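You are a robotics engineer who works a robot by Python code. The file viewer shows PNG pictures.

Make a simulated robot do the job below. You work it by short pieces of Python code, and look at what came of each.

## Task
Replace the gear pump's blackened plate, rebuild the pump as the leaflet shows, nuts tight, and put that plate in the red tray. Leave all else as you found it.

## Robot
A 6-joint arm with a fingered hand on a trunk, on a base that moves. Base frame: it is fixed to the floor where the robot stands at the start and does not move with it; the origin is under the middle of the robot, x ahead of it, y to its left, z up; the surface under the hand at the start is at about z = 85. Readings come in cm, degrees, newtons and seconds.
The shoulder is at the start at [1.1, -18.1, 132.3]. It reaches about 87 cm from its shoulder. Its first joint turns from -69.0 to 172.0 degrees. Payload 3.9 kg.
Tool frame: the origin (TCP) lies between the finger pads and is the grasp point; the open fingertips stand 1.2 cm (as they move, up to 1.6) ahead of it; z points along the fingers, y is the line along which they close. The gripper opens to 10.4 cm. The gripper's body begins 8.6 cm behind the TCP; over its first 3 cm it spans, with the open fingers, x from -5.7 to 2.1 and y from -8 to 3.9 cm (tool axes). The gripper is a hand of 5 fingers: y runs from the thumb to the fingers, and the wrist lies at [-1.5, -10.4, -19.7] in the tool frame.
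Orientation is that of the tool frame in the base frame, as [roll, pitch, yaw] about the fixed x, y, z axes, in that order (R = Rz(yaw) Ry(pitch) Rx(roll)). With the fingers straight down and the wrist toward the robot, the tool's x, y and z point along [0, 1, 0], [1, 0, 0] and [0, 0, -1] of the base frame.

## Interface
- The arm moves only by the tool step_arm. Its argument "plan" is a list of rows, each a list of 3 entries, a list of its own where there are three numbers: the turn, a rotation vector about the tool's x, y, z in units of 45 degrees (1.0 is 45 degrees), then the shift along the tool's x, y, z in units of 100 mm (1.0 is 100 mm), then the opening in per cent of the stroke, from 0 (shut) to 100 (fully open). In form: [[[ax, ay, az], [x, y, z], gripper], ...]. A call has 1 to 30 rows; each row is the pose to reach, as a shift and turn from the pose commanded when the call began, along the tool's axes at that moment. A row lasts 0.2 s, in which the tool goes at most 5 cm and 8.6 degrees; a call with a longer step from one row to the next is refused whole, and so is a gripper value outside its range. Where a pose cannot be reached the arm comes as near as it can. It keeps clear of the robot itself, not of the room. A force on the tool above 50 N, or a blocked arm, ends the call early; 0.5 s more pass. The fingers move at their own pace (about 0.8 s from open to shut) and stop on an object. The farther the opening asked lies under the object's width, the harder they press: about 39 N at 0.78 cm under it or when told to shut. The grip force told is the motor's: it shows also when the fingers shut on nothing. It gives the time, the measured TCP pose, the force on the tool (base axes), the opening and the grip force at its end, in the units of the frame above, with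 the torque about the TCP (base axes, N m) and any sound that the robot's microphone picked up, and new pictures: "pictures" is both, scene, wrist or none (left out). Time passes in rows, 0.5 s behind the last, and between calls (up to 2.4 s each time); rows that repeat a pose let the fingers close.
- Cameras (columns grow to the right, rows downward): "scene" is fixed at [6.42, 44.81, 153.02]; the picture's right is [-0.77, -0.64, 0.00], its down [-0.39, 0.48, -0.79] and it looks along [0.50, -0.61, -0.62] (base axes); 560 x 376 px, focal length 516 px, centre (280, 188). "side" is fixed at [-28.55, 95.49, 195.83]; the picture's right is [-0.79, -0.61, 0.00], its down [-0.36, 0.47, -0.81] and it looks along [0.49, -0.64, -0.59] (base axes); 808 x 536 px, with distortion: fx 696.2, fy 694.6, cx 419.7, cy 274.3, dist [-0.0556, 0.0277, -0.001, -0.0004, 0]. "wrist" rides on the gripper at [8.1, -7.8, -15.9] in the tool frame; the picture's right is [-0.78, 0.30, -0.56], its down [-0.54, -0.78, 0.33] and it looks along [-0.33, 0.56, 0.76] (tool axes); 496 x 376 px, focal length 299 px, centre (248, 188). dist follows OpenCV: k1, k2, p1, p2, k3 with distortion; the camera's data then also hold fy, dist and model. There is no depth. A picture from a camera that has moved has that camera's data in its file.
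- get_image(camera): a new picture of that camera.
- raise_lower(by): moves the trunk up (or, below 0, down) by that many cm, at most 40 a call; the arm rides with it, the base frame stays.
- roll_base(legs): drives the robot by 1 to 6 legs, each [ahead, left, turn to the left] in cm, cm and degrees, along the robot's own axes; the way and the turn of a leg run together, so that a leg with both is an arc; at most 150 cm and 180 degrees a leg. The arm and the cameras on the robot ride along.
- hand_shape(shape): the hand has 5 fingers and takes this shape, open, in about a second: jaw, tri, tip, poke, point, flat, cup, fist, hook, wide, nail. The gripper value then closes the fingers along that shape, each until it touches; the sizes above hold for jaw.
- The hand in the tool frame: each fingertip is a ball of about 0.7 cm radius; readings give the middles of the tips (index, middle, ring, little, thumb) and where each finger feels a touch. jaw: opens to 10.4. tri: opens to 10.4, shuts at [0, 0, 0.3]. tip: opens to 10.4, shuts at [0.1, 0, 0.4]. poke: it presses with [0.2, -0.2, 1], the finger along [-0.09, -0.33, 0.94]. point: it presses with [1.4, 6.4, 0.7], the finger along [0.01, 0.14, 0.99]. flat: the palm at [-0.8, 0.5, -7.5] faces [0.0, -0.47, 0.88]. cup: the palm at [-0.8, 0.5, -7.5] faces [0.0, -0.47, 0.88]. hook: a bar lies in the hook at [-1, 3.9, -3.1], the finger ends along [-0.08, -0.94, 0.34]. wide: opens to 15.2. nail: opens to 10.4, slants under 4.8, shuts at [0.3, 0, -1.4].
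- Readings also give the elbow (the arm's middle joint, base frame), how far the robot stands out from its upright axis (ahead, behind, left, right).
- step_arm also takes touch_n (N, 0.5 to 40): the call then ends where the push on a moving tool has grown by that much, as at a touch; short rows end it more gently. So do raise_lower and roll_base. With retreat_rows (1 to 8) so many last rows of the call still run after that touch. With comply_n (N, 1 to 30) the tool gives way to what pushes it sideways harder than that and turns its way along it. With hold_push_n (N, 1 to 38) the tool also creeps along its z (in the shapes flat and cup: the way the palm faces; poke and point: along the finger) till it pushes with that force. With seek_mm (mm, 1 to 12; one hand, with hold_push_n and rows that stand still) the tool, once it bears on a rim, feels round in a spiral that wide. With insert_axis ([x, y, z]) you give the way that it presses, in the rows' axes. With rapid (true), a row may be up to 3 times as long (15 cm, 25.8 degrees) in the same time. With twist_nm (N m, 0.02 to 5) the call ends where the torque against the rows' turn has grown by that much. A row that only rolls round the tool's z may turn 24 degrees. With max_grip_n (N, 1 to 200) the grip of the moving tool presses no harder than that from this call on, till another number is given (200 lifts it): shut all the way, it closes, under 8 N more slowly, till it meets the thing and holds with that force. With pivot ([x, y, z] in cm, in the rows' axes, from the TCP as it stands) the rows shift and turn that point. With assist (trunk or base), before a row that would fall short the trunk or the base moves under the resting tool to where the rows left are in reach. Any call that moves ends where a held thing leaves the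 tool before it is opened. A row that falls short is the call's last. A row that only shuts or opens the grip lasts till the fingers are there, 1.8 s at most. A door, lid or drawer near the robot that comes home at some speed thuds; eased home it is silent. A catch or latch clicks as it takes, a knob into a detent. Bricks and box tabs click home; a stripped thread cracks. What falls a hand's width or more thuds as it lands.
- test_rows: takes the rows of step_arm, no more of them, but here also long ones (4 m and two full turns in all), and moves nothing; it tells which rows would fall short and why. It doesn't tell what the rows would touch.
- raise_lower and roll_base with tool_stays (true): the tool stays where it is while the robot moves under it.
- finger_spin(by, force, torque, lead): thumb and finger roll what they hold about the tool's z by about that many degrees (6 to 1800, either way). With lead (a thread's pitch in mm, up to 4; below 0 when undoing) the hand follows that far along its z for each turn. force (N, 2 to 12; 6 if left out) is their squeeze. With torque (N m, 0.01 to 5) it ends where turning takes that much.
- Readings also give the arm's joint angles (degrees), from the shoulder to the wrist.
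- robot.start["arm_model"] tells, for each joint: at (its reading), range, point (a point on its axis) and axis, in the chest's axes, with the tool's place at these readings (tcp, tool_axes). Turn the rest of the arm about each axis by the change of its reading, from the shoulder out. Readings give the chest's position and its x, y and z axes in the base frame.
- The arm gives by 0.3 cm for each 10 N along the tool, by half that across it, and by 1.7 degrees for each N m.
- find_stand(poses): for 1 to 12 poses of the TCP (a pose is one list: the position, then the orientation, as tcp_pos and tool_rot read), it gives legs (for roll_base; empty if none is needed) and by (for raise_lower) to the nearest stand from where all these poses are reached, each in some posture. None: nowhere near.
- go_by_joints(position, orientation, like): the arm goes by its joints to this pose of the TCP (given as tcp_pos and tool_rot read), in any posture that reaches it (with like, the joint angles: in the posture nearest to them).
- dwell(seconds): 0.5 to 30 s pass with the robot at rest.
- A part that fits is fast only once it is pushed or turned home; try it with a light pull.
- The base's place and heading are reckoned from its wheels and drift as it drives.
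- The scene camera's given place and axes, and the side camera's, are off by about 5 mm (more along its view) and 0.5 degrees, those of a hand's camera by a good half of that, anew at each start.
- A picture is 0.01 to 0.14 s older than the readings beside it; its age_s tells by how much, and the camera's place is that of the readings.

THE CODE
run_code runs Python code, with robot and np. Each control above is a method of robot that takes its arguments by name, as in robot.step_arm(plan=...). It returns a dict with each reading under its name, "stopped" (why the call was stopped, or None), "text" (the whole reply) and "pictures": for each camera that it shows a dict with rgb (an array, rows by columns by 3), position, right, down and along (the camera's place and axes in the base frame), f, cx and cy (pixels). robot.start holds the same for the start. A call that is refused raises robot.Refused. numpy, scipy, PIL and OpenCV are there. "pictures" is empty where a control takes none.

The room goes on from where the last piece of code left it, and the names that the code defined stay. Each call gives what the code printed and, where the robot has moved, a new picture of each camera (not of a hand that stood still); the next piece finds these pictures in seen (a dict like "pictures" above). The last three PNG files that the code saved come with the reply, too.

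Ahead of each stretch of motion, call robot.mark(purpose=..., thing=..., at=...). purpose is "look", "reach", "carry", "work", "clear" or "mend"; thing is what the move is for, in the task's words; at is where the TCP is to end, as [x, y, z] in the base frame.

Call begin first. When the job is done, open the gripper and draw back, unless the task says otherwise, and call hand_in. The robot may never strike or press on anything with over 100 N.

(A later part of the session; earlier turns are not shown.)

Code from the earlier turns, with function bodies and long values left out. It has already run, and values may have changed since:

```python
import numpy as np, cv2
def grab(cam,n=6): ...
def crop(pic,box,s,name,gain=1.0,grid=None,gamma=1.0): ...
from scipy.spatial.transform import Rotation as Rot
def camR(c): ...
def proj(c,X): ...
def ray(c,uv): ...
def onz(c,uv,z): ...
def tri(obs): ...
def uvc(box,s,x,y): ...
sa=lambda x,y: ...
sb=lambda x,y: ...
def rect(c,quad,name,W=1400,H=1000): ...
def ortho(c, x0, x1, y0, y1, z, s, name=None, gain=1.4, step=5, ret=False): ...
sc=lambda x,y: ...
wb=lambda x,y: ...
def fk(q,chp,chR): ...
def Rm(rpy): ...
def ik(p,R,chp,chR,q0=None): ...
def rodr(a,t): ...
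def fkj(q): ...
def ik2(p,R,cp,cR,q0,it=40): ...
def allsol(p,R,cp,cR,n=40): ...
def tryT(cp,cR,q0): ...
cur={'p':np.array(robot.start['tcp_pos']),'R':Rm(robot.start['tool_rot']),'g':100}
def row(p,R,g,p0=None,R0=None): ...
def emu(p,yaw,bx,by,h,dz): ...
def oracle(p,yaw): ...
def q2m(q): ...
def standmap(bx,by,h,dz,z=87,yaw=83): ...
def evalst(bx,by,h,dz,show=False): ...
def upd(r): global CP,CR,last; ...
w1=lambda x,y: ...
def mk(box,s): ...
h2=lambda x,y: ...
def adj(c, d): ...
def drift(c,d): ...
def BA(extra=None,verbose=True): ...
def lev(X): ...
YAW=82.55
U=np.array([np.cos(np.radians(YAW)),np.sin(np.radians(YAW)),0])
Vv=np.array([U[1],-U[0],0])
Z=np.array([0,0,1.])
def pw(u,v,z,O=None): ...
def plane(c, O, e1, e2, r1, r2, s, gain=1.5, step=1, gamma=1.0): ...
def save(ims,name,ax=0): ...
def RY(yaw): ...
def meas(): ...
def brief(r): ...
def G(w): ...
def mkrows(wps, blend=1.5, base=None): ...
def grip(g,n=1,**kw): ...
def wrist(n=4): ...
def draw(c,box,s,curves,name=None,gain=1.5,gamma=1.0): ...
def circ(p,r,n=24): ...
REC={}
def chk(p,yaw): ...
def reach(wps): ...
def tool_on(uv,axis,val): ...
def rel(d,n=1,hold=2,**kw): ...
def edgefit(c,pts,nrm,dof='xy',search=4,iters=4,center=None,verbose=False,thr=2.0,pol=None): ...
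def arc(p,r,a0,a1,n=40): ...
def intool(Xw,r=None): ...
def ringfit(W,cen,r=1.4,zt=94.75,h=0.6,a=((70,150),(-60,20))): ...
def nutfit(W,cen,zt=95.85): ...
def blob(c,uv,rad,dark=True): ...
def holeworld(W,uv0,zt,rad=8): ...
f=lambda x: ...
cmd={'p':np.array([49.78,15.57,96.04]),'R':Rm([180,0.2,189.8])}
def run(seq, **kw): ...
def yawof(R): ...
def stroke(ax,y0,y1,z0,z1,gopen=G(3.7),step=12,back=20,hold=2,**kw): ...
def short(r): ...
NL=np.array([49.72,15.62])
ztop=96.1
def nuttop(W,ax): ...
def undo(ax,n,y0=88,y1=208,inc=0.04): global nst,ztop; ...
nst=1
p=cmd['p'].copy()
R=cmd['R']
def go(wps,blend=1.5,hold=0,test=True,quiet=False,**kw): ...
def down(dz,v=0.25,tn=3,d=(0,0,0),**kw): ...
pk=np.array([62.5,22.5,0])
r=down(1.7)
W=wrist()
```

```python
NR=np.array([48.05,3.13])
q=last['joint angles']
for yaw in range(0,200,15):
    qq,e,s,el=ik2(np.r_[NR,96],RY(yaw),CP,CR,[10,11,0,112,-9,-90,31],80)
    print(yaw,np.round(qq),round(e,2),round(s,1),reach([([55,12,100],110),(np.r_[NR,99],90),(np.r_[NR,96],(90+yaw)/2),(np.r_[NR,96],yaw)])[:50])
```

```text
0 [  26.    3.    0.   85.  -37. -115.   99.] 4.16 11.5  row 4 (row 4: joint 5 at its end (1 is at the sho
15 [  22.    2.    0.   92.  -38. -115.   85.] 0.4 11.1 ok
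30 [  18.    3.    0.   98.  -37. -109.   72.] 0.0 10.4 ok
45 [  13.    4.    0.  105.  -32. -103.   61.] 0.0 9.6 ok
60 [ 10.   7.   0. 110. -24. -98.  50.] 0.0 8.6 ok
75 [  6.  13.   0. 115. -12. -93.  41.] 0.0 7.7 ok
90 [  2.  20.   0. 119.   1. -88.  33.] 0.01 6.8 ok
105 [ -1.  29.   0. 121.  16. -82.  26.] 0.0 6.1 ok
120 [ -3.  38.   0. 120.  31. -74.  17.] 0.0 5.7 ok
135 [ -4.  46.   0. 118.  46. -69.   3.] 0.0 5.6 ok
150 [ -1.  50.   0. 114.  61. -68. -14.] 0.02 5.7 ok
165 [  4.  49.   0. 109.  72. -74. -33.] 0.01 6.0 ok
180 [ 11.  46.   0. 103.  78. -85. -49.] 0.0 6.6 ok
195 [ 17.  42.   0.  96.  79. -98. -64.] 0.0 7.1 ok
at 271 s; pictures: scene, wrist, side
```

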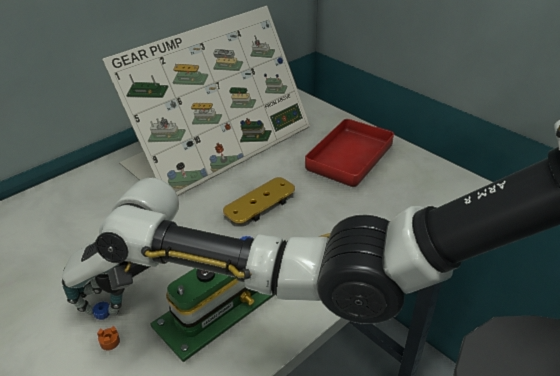

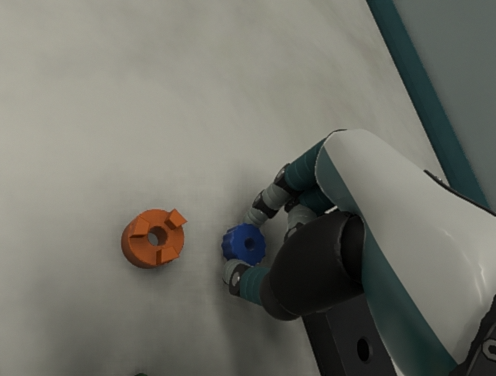

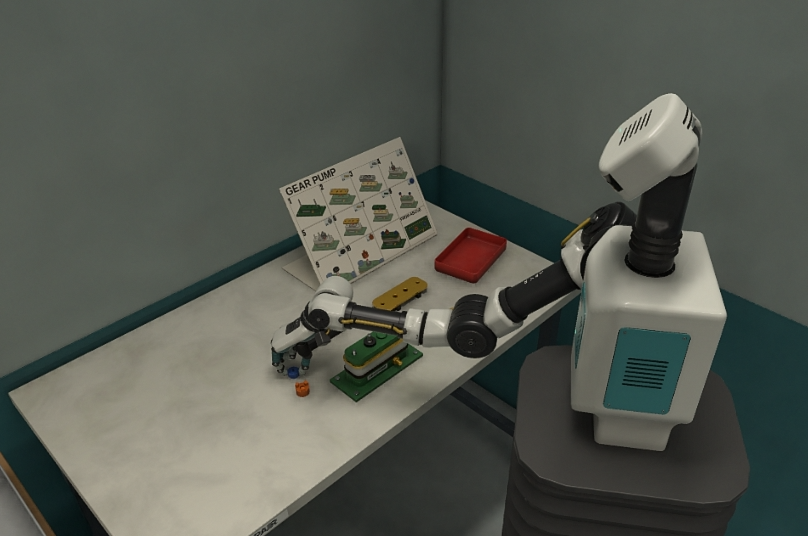

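```python
def opn(g,**kw):
    r=run([(cmd['p'],cmd['R'],g)],**kw); short(r); return r
robot.mark(purpose='clear',thing='left blue nut',at=[62.5,22.5,91])
opn(G(3.8)); W=wrist(2); REC['nutL_park']['hole']=blob(W,(249,243),8); print(REC['nutL_park']['hole'])
robot.mark(purpose='reach',thing='right blue nut',at=[48.05,3.13,95.6])
p=cmd['p']
go([(p+4*Z,None,None,2.5),([57,12,99],90,None,3.5),(np.r_[NR,99.2],45,None,3.5),(np.r_[NR,97.4],40,None,1.5)],blend=1.5)
W=wrist(); Xh,h=holeworld(W,proj(W,np.r_[NR,95.85])[0],95.85); print(Xh,intool(Xh))
draw(W,(170,190,310,310),6,[circ(Xh,1.42)],'a.png',1.8,0.8)
```

```text
t 272.6 None [62.5, 22.49, 86.48] [180.0, 0.7, 130.3] F [-0.13, 0.07, 0.41] T [-0.01, 0.0, 0.03] w 3.77 0.0 {}
[250.31 242.77]
t 277.3 None [48.07, 2.99, 97.28] [179.6, -0.2, 40.3] F [-0.4, -0.6, 0.1] T [0.01, 0.06, -0.01] w 3.77 0.0 {}
   meas-cmd [ 0.02 -0.14 -0.12] touch None
[47.94  3.17 95.85] [ 0.01 -0.23  1.43]
at 277 s; pictures: scene, wrist, side, a.png
```

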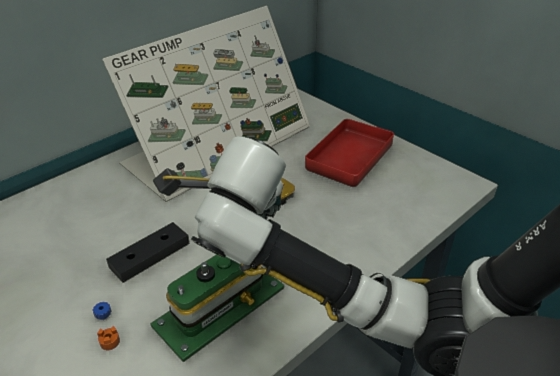

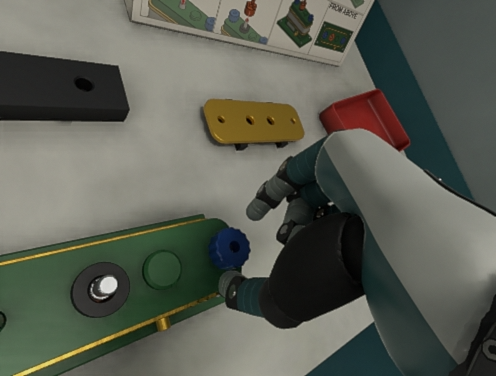

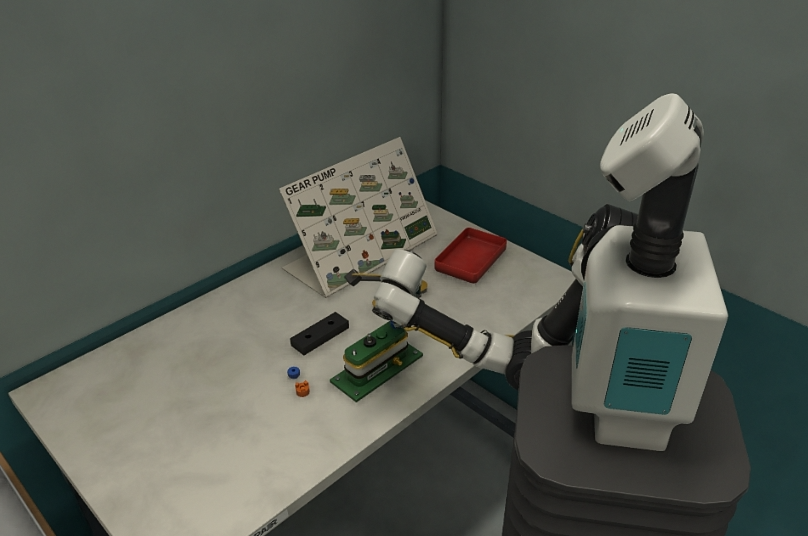

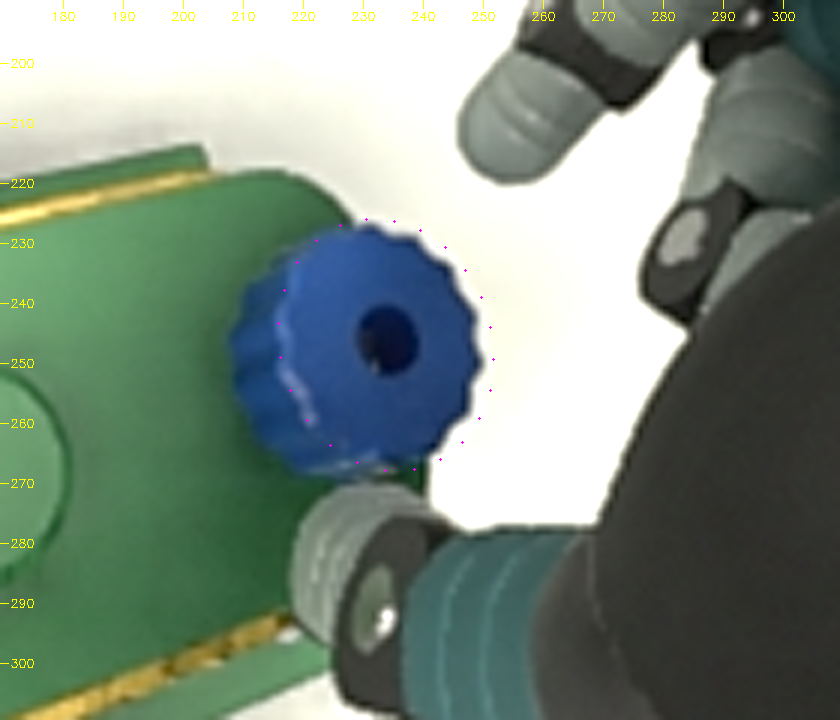

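```python
NR=np.array([47.97,3.2]); ztop=95.85
A=np.r_[NR,ztop-0.25]
go([(A,35,None,0.9)],blend=0.5)
robot.mark(purpose='work',thing='right blue nut',at=list(A))
r=run([(A,RY(35),0)]*3,max_grip_n=18); short(r); print(r.get('touch'))
W=wrist(2); ims=[crop(W,(210,205,290,285),5,None,1.8,10,0.8)]
for y in (41,49,60):
    y0=yawof(cmd['R']); r=run([(A,RY(y0+(y-y0)*k/2),0) for k in (1,2)]); short(r); print(r.get('touch'))
    ims.append(crop(wrist(2),(210,205,290,285),5,None,1.8,10,0.8))
save([np.hstack(ims[:2]),np.hstack(ims[2:])],'a.png')
```

```text
t 278.4 None [48.0, 3.18, 95.45] [179.4, -0.3, 35.4] F [-0.3, 0.2, 0.3] T [0.01, 0.02, 0.02] w 3.77 0.0 {}
   meas-cmd [ 0.03 -0.02 -0.15] touch None
t 280.3 None [47.98, 2.93, 95.34] [179.3, 0.1, 35.4] F [0.0, -1.88, 0.0] T [-0.03, 0.0, -0.01] w 1.75 17.7 {}
[[0.6, 1.25, 0.48], None, None, None, [0.12, -1.21, 0.29]]
t 281.3 None [47.97, 2.92, 95.31] [179.5, -0.2, 41.1] F [-1.2, -5.3, 0.8] T [-0.05, 0.02, 0.0] w 1.76 18.6 {}
[[0.09, 1.46, 0.44], None, None, None, [0.59, -1.12, 0.3]]
t 282.1 None [47.99, 2.94, 95.35] [179.5, -0.3, 48.9] F [-0.2, -4.3, 0.3] T [-0.01, 0.01, -0.06] w 1.75 18.4 {}
[[0.1, 1.46, 0.55], None, None, None, [0.49, -1.11, 0.33]]
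t 282.9 None [48.13, 2.95, 95.42] [179.3, -0.1, 60.1] F [1.2, -2.7, 0.6] T [-0.04, -0.02, -0.02] w 1.78 18.4 {}
[[0.01, 1.4, 0.36], None, None, None, [0.25, -1.09, 0.27]]
at 283 s; pictures: scene, wrist, side, a.png
```

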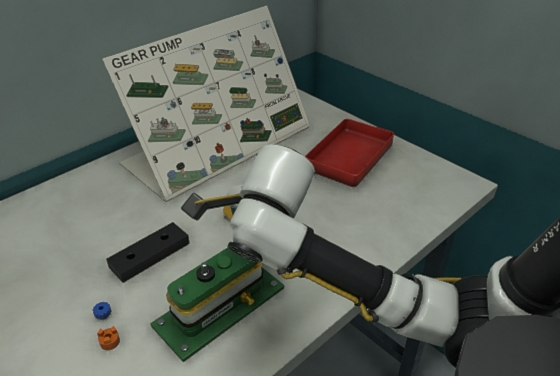

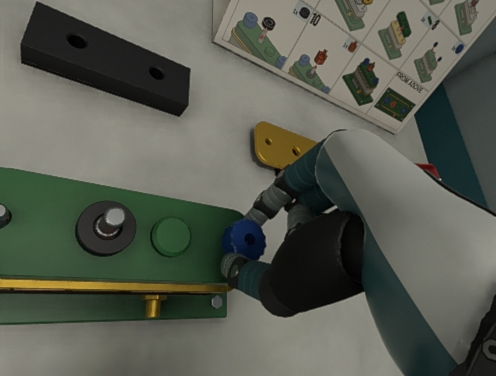

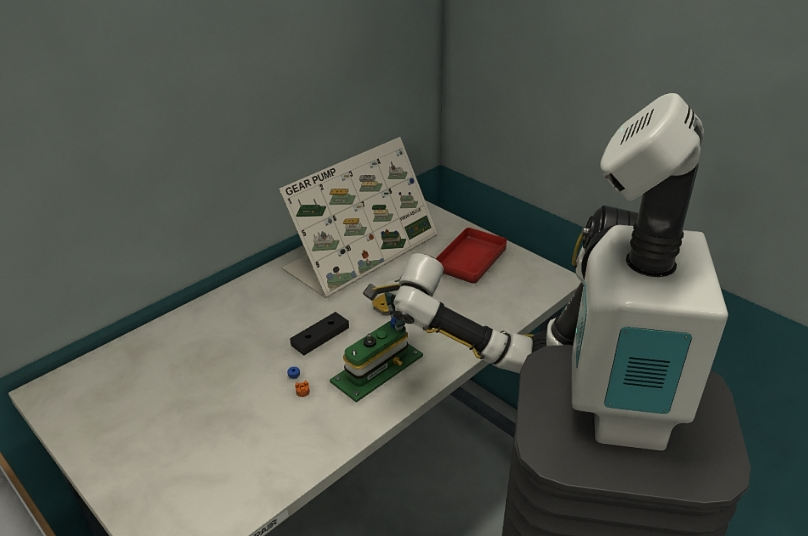

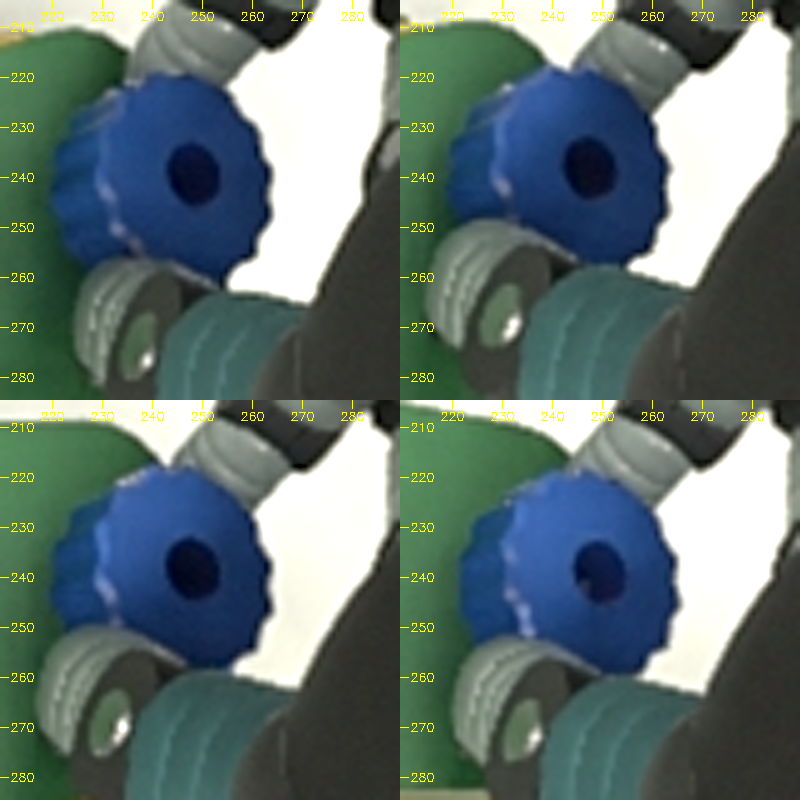

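```python
NR=np.array([48.0,3.14]); A=cmd['p'].copy(); B=np.r_[NR,A[2]+0.15]
r=run([(A+(B-A)*k/11,RY(60+125*k/11),0) for k in range(1,12)],max_grip_n=8); short(r)
nst=1; ztop=95.9
def undo(ax,n,y0=88,y1=208,inc=0.04,back=20):
    global ztop,nst
    for i in range(n):
        ztop+=inc; nst+=1
        r=stroke(ax,y0,y1,ztop-0.3,ztop+0.03,back=back); W=wrist(2); zt,h=nuttop(W,ax)
        print(nst,'plan',round(ztop,2),'seen',round(zt,2),h,end=' '); short(r)
        if r['stopped'] or r['mean force'][2]>-1.0: print('free?'); break
    crop(W,(170,190,310,310),6,'a.png',1.8,10,0.8)
undo(NR,4,35,185,0.045,22)
```

```text
t 285.7 None [48.1, 3.11, 95.52] [-179.9, 0.7, -174.5] F [2.3, 0.6, 0.3] T [-0.03, -0.03, -0.03] w 2.06 8.2 {}
2 plan 95.95 seen 95.79 [250.7  244.27] t 292.7 None [47.89, 3.06, 95.73] [-179.8, 0.7, -174.9] F [1.16, -0.53, -4.89] T [0.03, -0.03, -0.01] w 2.27 8.1 {}
3 plan 95.99 seen 96.1 [249.38 242.92] t 300.6 None [48.16, 3.04, 95.68] [-180.0, 0.6, -174.7] F [0.17, -0.61, -2.66] T [0.0, 0.03, -0.04] w 2.2 7.9 {}
4 plan 96.04 seen 95.98 [250.08 243.84] t 307.8 None [48.11, 3.08, 95.69] [-179.7, 0.6, -174.8] F [1.05, -0.82, -2.95] T [0.05, 0.0, -0.03] w 1.99 7.7 {}
5 plan 96.08 seen 96.08 [249.36 243.16] t 314.9 None [48.1, 3.07, 95.72] [-179.9, 0.9, -174.6] F [5.42, -1.12, -2.88] T [0.06, -0.02, 0.06] w 2.2 8.2 {}
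at 315 s; pictures: scene, wrist, side, a.png
```

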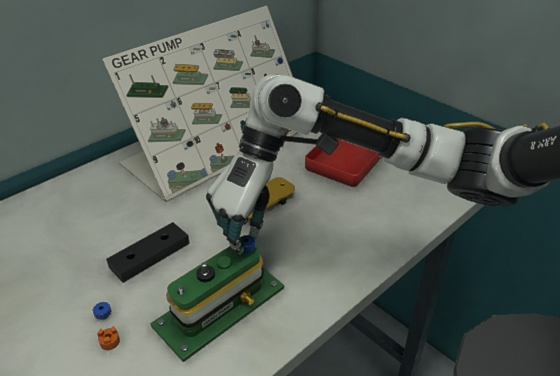

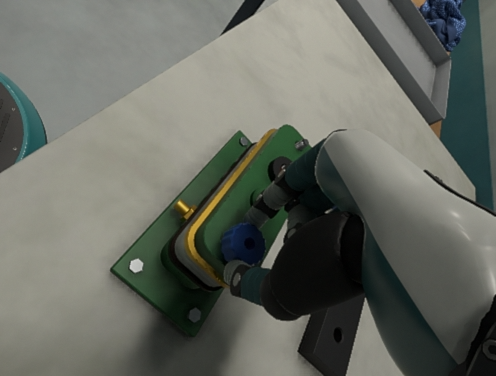

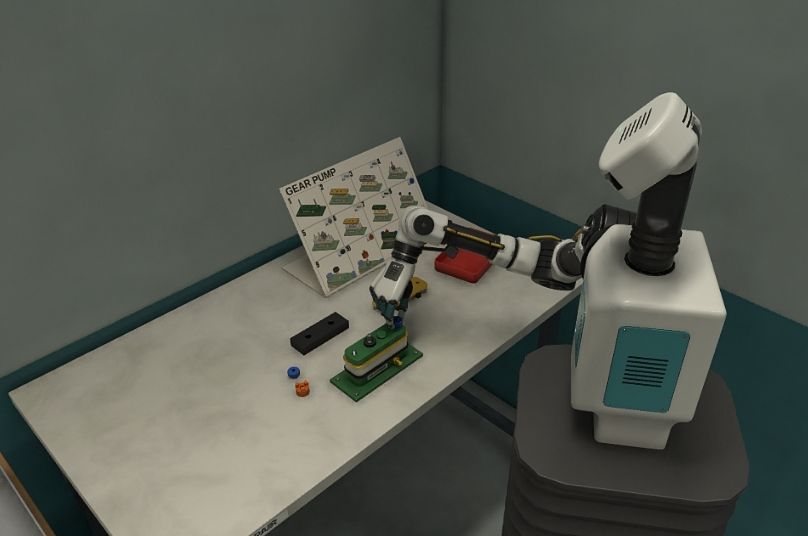

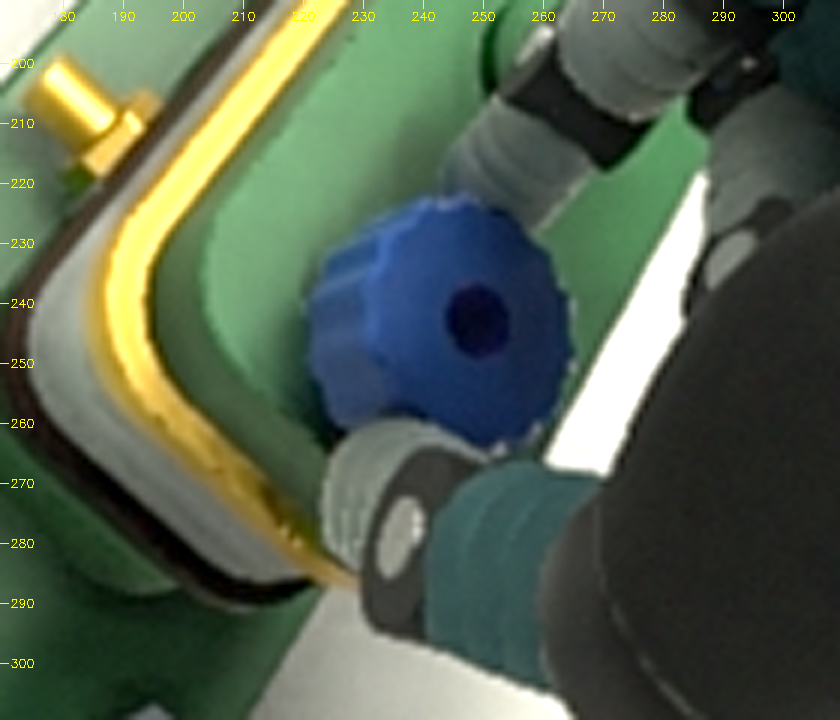

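```python
NR=np.array([48.05,3.13])
undo(NR,7,35,185,0.04,22)
```

```text
6 plan 96.12 seen 96.0 [250.72 241.91] t 322.5 None [48.17, 3.0, 95.85] [-179.8, 0.7, -174.7] F [0.95, -2.31, -3.14] T [0.0, -0.01, -0.01] w 2.24 8.2 {}
7 plan 96.16 seen 96.24 [250.78 242.84] t 330.5 None [48.14, 3.14, 95.8] [-179.8, 0.7, -174.8] F [2.08, -0.72, -1.18] T [0.01, -0.04, -0.05] w 2.24 7.9 {}
8 plan 96.2 seen 96.26 [250.77 242.77] t 337.3 None [48.2, 3.04, 95.96] [-179.8, 0.6, -174.8] F [0.03, -1.2, -1.06] T [0.06, 0.0, -0.02] w 2.28 8.1 {}
9 plan 96.24 seen 96.46 [250.42 243.17] t 344.3 None [48.07, 3.02, 95.92] [-179.7, 0.5, -174.5] F [0.38, -0.74, -3.12] T [0.01, 0.0, -0.01] w 2.13 7.9 {}
10 plan 96.28 seen 96.24 [249.68 243.32] t 351.4 None [48.21, 3.18, 96.03] [-179.9, 0.7, -174.6] F [0.47, 0.8, -3.29] T [0.04, -0.03, -0.03] w 2.35 8.2 {}
11 plan 96.32 seen 96.8 [251.31 241.45] t 358.4 None [48.05, 3.09, 96.25] [-179.8, 0.6, -174.6] F [-0.09, 0.23, -0.51] T [-0.01, -0.02, 0.0] w 2.29 7.4 {}
free?
at 358 s; pictures: scene, wrist, side, a.png
```

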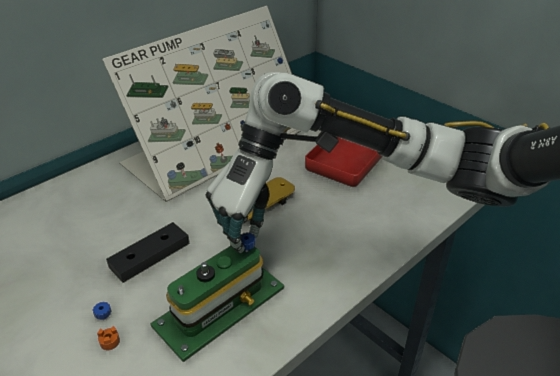

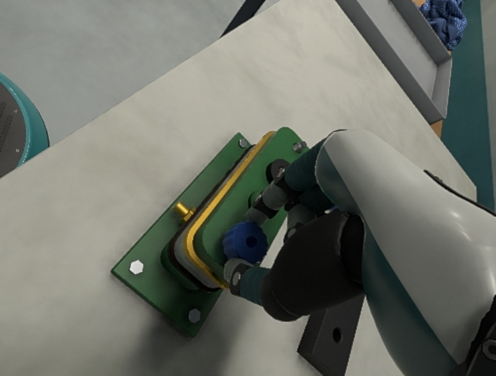

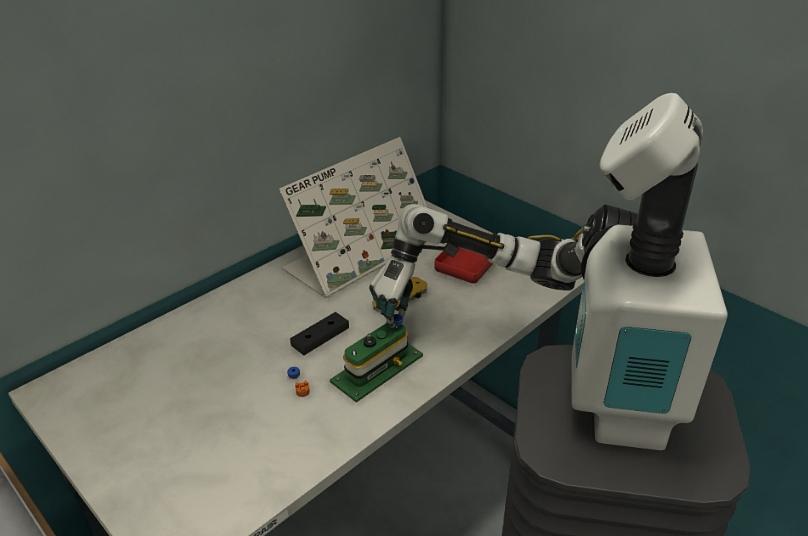

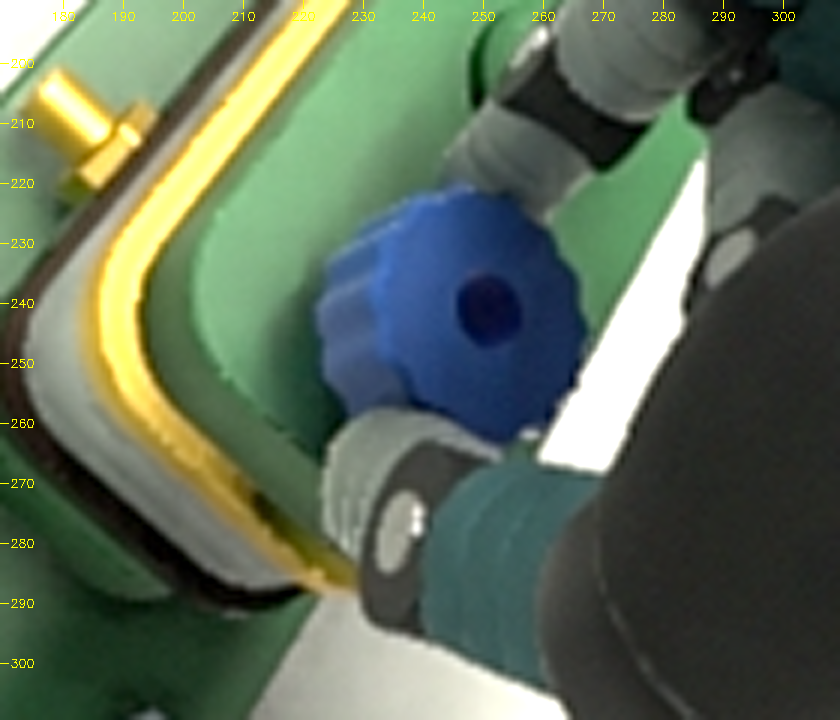

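```python
p=cmd['p'].copy(); R=cmd['R']
r=run([(p+Z*0.45*i,R,0) for i in range(1,5)],touch_n=4); short(r)
W=wrist(2); h=blob(W,(250,242),8); print(h)
if not r['stopped'] and r['grip_width']>1.8 and np.hypot(*(h-[251,241.5]))<3:
    pk=np.array([58.5,-1.5,0]); robot.mark(purpose='carry',thing='right blue nut',at=[58.5,-1.5,86.5])
    go([([54,0.5,98.3],160,None,3),(pk+92*Z,132,None,3),(pk+87.5*Z,130,None,2)],blend=2)
    r=down(1.7)
    REC['nutR_park']=dict(p=cmd['p'].copy(),R=cmd['R'],meas=last['tcp_pos'])
    W=wrist(); print(blob(W,(249,243),8))
crop(W,(170,190,310,310),6,'a.png',1.8,10,0.8)
```

```text
t 359.7 None [47.98, 3.11, 97.96] [-179.7, 0.4, -174.9] F [-0.2, 0.3, -0.7] T [-0.02, -0.01, 0.0] w 2.29 8.3 {}
[251.42 241.35]
t 362.8 None [58.55, -1.46, 87.28] [179.6, 0.5, 129.9] F [0.5, 0.5, 0.8] T [-0.01, 0.01, -0.03] w 2.29 8.0 {}
   meas-cmd [ 0.05  0.04 -0.22] touch [[-0.04, 1.3, 0.36], None, None, None, [-0.02, -1.34, 0.19]]
t 364.8 stopped in row 7: the force on the tool changed by as much as was asked; the commanded pose now lies on the row's line, as far along as the tool got [58.67, -1.57, 86.19] [179.7, 0.5, 129.9] F [0.7, 0.0, 1.3] T [-0.02, 0.04, -0.02] w 2.32 8.3 {}
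   touch [[0.0, 1.15, 0.29], None, None, None, [-0.08, -1.37, 0.25]]
[251.36 242.73]
at 365 s; pictures: scene, wrist, side, a.png
```

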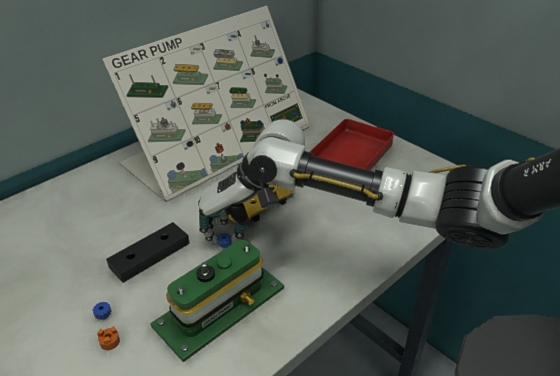

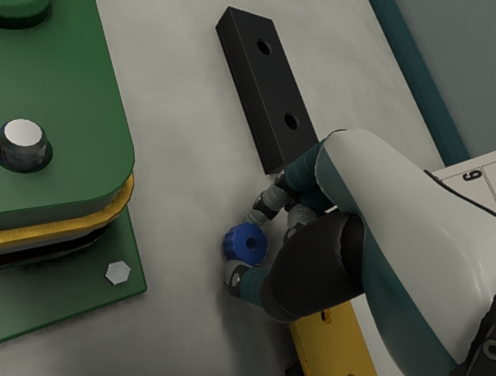

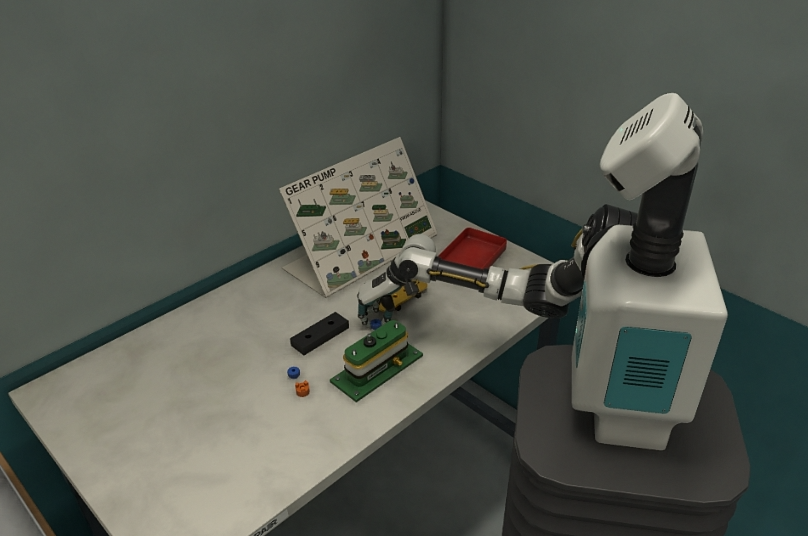

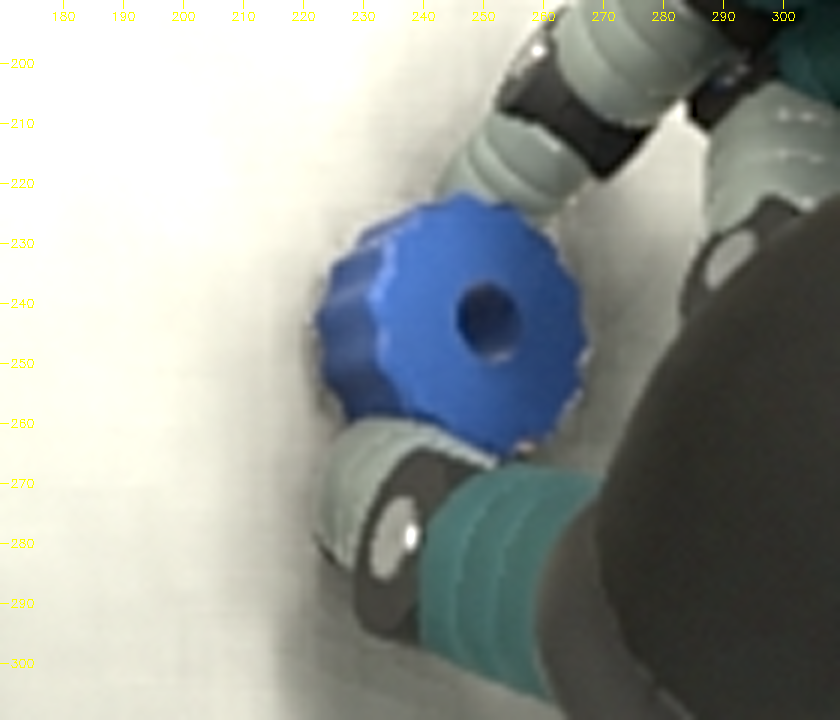

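```python
robot.mark(purpose='clear',thing='right blue nut',at=[58.5,-1.5,91])
opn(G(3.8)); W=wrist(2); REC['nutR_park']['hole']=blob(W,(251,243),8); print(REC['nutR_park']['hole'])
PC=np.array([48.83,9.40,0]); DRV=pw(1.8,0,0); IDL=pw(-1.8,0,0); SL=pw(6.3,0,0); SR=pw(-6.3,0,0); print(SL,SR)
robot.mark(purpose='reach',thing='green cover',at=list(pw(0.4,0,93.8)))
p=cmd['p']
go([(p+4*Z,None,None,2.5),([56,2,98.5],105,None,3.5),(pw(0.4,0,99.5),YAW,None,3.5)],blend=1.5)
r=robot.hand_shape(shape='tri'); upd(r); cur['g']=100
go([(pw(0.4,0,95.6),YAW,G(7.0),1.5)],blend=0.8)
W11=wrist()
def rrect(O,a,b,r,z,sides='LFBR',n=14):
    P_=[];N_=[]
    if 'F' in sides:
        for u in np.linspace(-a+r,a-r,2*n): P_.append(pw(u,-b,z,O)); N_.append(-Vv)
    if 'B' in sides:
        for u in np.linspace(-a+r,a-r,2*n): P_.append(pw(u,b,z,O)); N_.append(Vv)
    if 'L' in sides:
        for v in np.linspace(-b+r,b-r,n//2): P_.append(pw(a,v,z,O)); N_.append(U)
    if 'R' in sides:
        for v in np.linspace(-b+r,b-r,n//2): P_.append(pw(-a,v,z,O)); N_.append(-U)
    for su,sv,k in ((1,1,'LB'),(1,-1,'LF'),(-1,1,'RB'),(-1,-1,'RF')):
        if all(c in sides for c in k):
            for t in np.radians(np.linspace(10,80,5)):
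                nn=su*np.cos(t)*U+sv*np.sin(t)*Vv; P_.append(pw(su*(a-r),sv*(b-r),z,O)+r*nn); N_.append(nn)
    return np.array(P_),np.array(N_)
draw(W11,(90,140,350,360),4.5,[rrect(PC,7.6,2.45,1.5,94.1)[0],rrect(PC,7.95,2.85,1.7,92.6)[0],circ(SL+95*Z,.33,10),circ(SL+94.1*Z,.47,10)],'a.png',1.7,0.9)
```

```text
t 366.2 None [58.66, -1.56, 86.16] [179.7, 0.6, 129.9] F [-0.15, -0.07, 0.63] T [0.0, 0.0, 0.01] w 3.91 0.1 {}
[251.88 242.73]
[49.65 15.65  0.  ] [48.01  3.15  0.  ]
t 369.1 None [48.87, 9.71, 99.42] [179.3, -0.1, 83.0] F [-0.4, 0.2, 0.0] T [0.02, -0.01, 0.0] w 3.93 0.0 {}
   meas-cmd [-0.01 -0.09 -0.08] touch None
t 371.3 None [48.84, 9.62, 95.55] [179.3, -0.1, 83.1] F [-0.1, 0.5, 0.2] T [-0.01, 0.04, -0.01] w 6.86 0.1 {}
   meas-cmd [-0.04 -0.18 -0.05] touch None
at 371 s; pictures: scene, wrist, side, a.png
```

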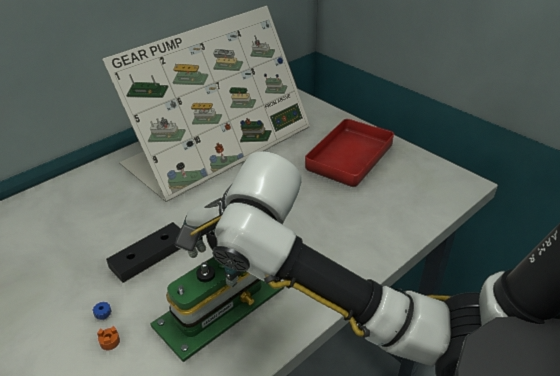

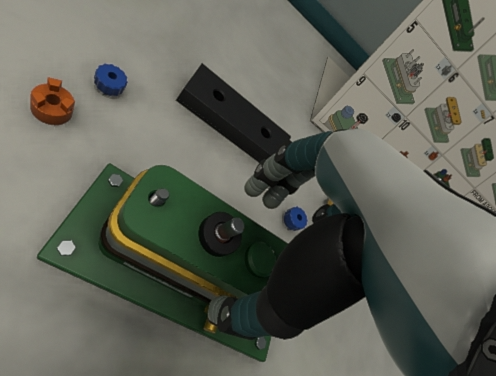

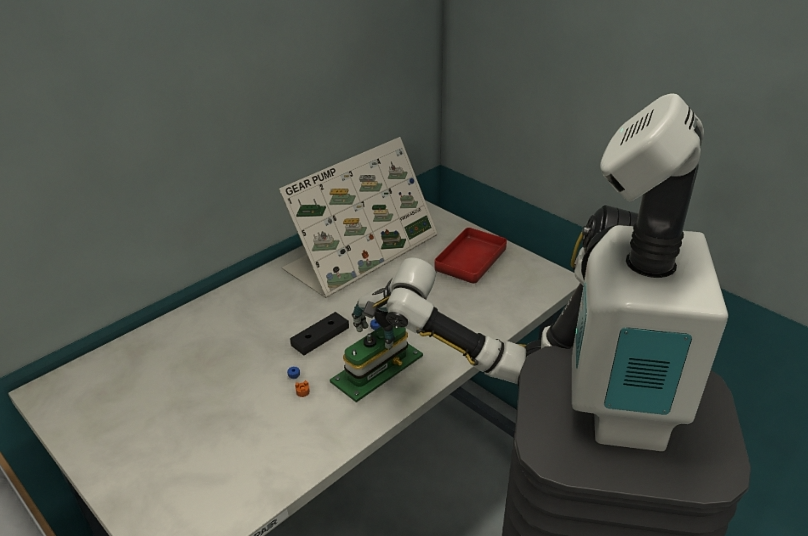

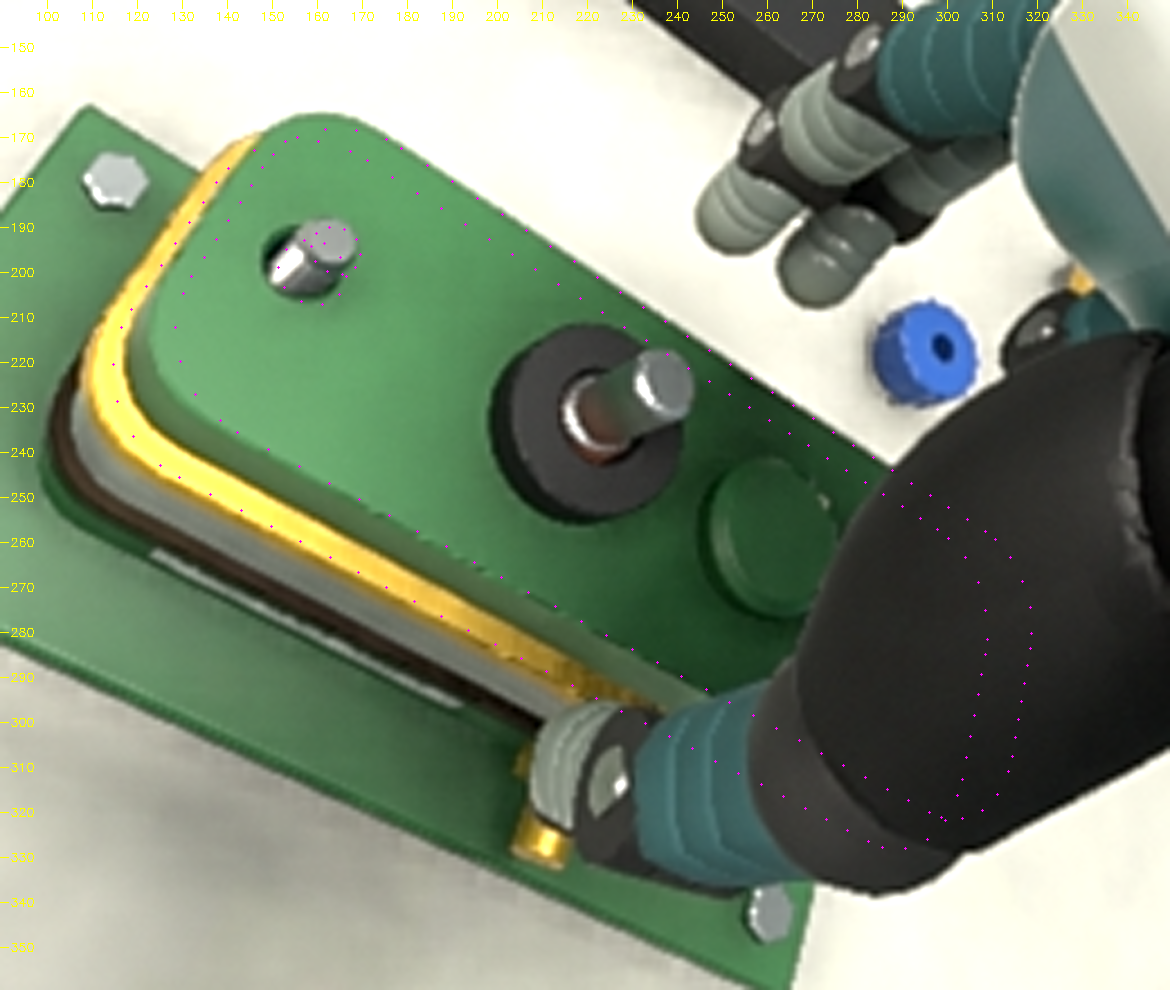

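```python
Rerr=Rot.from_rotvec(np.radians([-0.2,-0.62,0.4])).as_matrix()
cmd['R']=Rerr@cmd['R']; cmd['p']=cmd['p']+[-0.02,-0.1,-0.08]
PC=np.array([48.88,9.42,0]); DRV=pw(1.8,0,0); IDL=pw(-1.8,0,0); SL=pw(6.3,0,0); SR=pw(-6.3,0,0)
go([(pw(0.4,0,93.8),YAW,G(6.2),0.9)],blend=0.5)
r=run([(cmd['p'],cmd['R'],0)]*3,max_grip_n=18); short(r); print(r.get('touch'))
F0=np.array(r['mean force']); Wk0=wrist(); REC['cover_pump']=dict(p=cmd['p'].copy(),meas=last['tcp_pos'],rot=last['tool_rot'])
robot.mark(purpose='work',thing='green cover',at=list(pw(0.4,0,94.7)))
p=cmd['p'].copy(); R=cmd['R']
r=run([(p+Z*0.3*i,R,0) for i in (1,2,3,3,3,3)],touch_n=15); short(r); print(r.get('touch'))
Wk1=wrist()
save([crop(Wk0,(100,140,320,320),3.2,None,1.7,10,0.9),crop(Wk1,(100,140,320,320),3.2,None,1.7,10,0.9)],'a.png',1)
```

```text
t 372.5 None [48.97, 9.76, 93.67] [-179.8, 0.0, 82.5] F [-0.1, -0.4, -0.7] T [0.04, 0.02, -0.01] w 6.19 0.1 {}
   meas-cmd [ 0.04 -0.06 -0.13] touch None
t 374.3 None [48.99, 9.78, 93.7] [-179.9, 0.0, 82.6] F [-0.06, 0.06, 0.09] T [-0.01, -0.02, 0.04] w 3.88 17.9 {}
[[0.91, 2.53, 0.38], [-0.81, 2.51, 0.43], None, None, [0.05, -2.52, 0.24]]
t 375.7 None [49.1, 9.7, 94.6] [-179.8, 0.0, 82.5] F [-0.09, 0.17, -3.54] T [0.01, -0.03, 0.01] w 3.85 17.6 {}
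[[0.96, 2.53, 0.31], [-0.91, 2.52, 0.41], None, None, [0.17, -2.53, 0.29]]
at 376 s; pictures: scene, wrist, side, a.png
```

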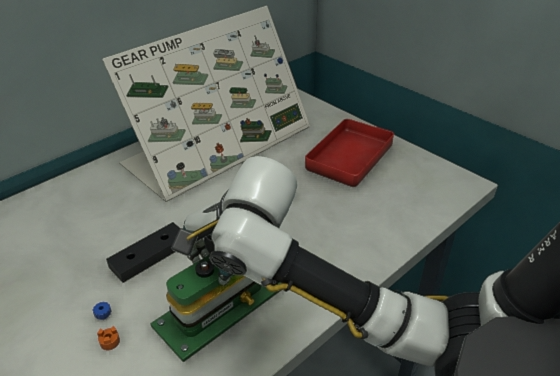

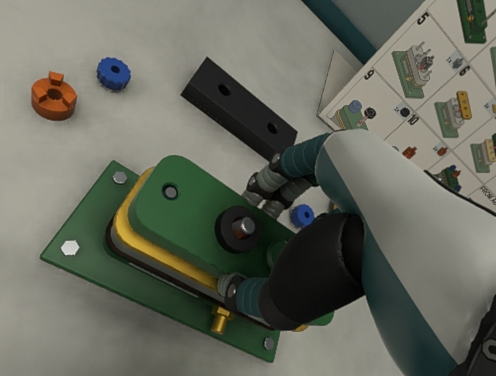

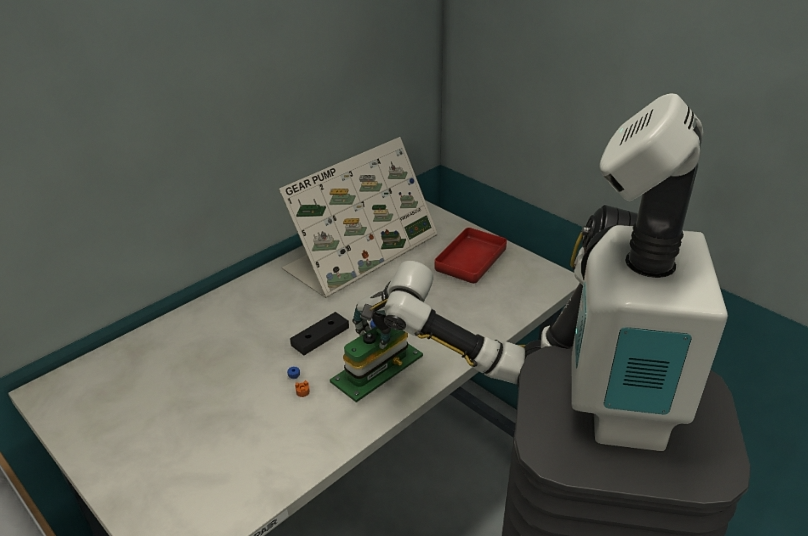

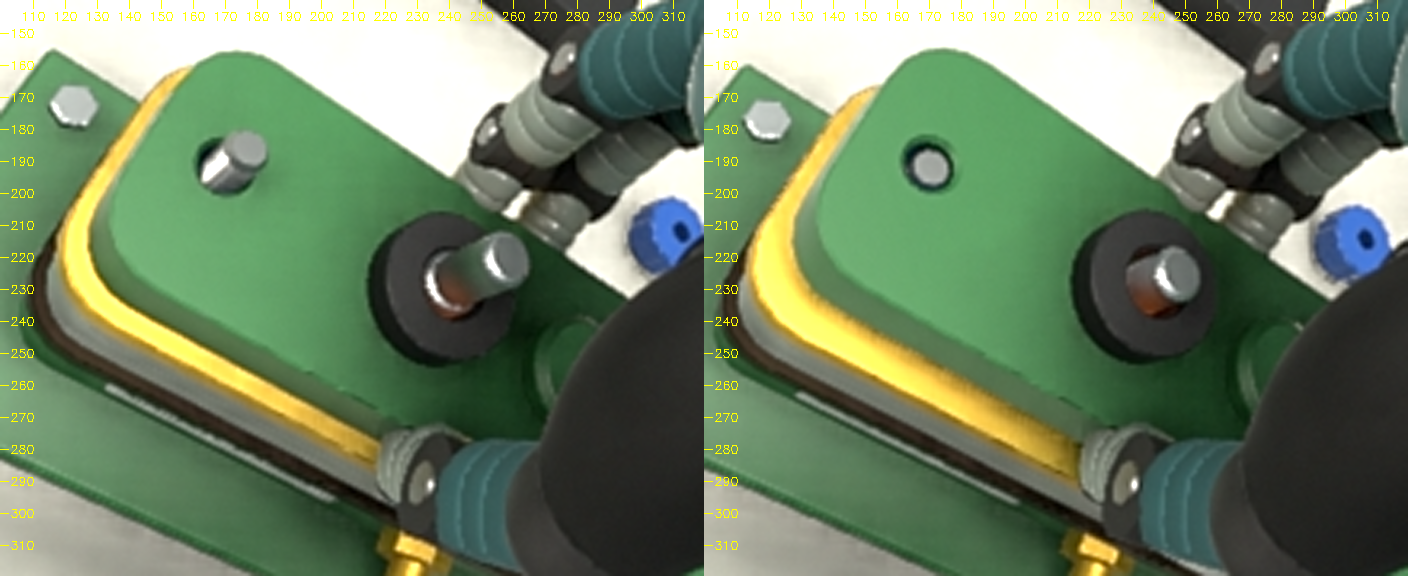

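```python
robot.mark(purpose='carry',thing='green cover with the ring',at=list(pw(-21.5,5.7,86.1)))
go([(pw(0.4,0,98.7),YAW,None,0.6)],blend=1,touch_n=8)
Wk2=wrist(); crop(Wk2,(90,130,350,340),4.5,'a.png',1.7,10,0.9)
```

```text
t 377.9 None [48.98, 9.79, 98.58] [-179.8, 0.0, 82.5] F [1.4, 0.0, -2.8] T [0.01, 0.01, -0.01] w 3.86 18.5 {}
   meas-cmd [ 0.05 -0.03 -0.12] touch [[0.93, 2.53, 0.41], [-0.78, 2.51, 0.46], None, None, [0.01, -2.55, 0.26]]
at 378 s; pictures: scene, wrist, side, a.png
```

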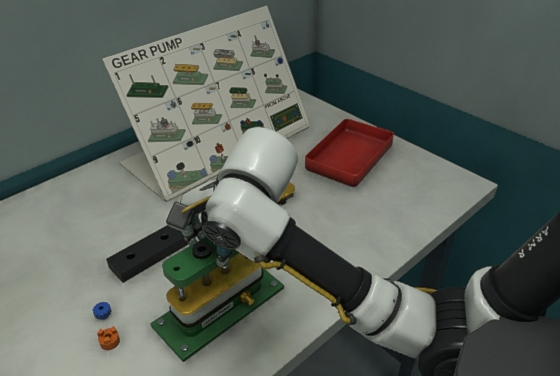

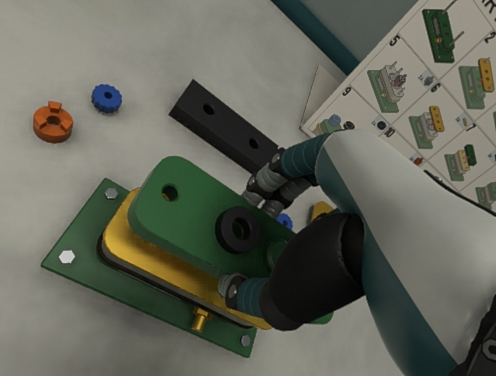

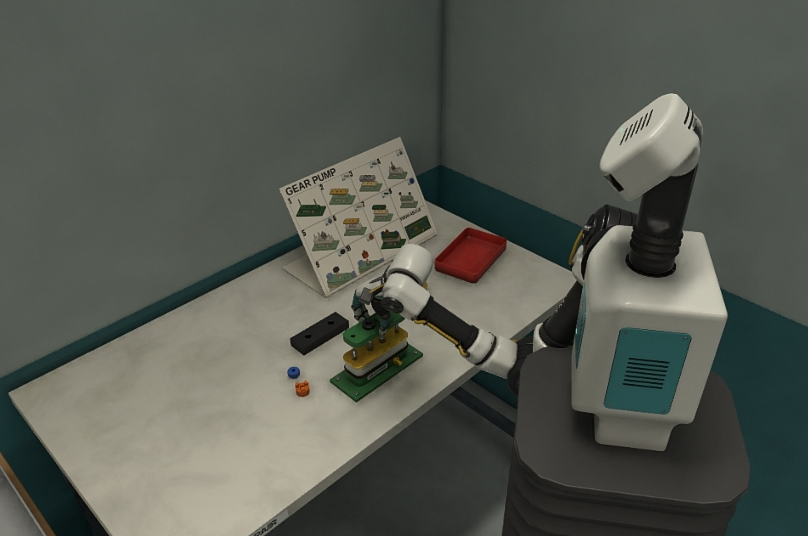

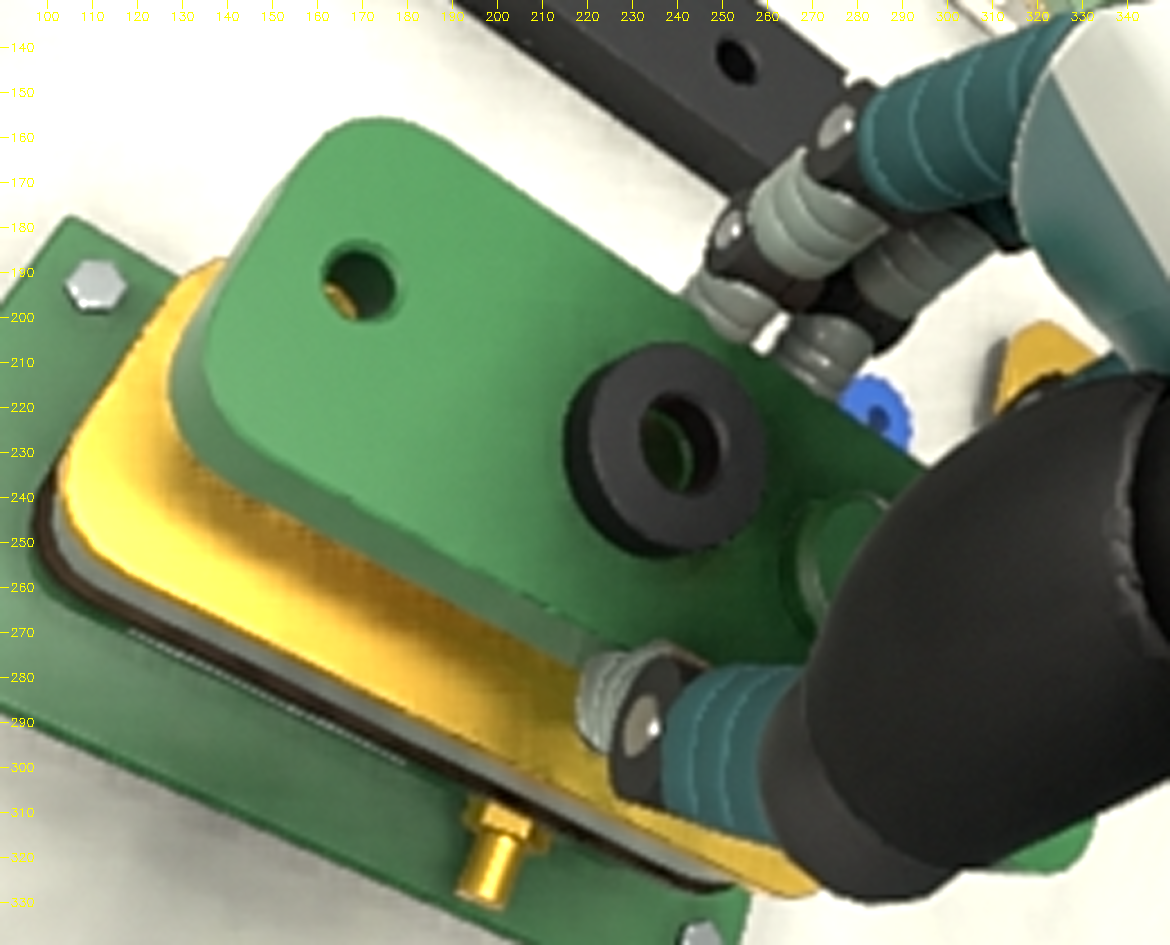

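```python
CPK=pw(-21.5,5.7,0)
go([(pw(-10,6.8,98.2),YAW,None,2.5),(CPK+90.5*Z,YAW,None,2.5),(CPK+87.1*Z,YAW,None,1.7)],blend=2.5)
r=down(1.7)
REC['cover_park']=dict(p=cmd['p'].copy(),R=cmd['R'],meas=last['tcp_pos']); Wk3=wrist()
crop(Wk3,(90,130,350,340),4.5,'a.png',1.7,10,0.9)
```

```text
t 381.5 None [51.79, -12.76, 87.08] [-179.8, -0.1, 82.5] F [0.2, -0.9, -2.2] T [0.02, 0.06, -0.03] w 3.88 18.0 {}
   meas-cmd [ 0.05 -0.12 -0.02] touch [[0.79, 2.5, 0.42], [-0.75, 2.54, 0.45], None, None, [0.02, -2.56, 0.25]]
t 383.1 stopped in row 6: the force on the tool changed by as much as was asked; the commanded pose now lies on the row's line, as far along as the tool got [51.64, -12.7, 86.34] [-179.9, 0.0, 82.5] F [-0.8, 0.8, -2.6] T [-0.02, -0.02, 0.01] w 3.88 17.6 {}
   touch [[0.73, 2.51, 0.36], [-0.78, 2.5, 0.49], None, None, [-0.03, -2.48, 0.3]]
at 383 s; pictures: scene, wrist, side, a.png
```

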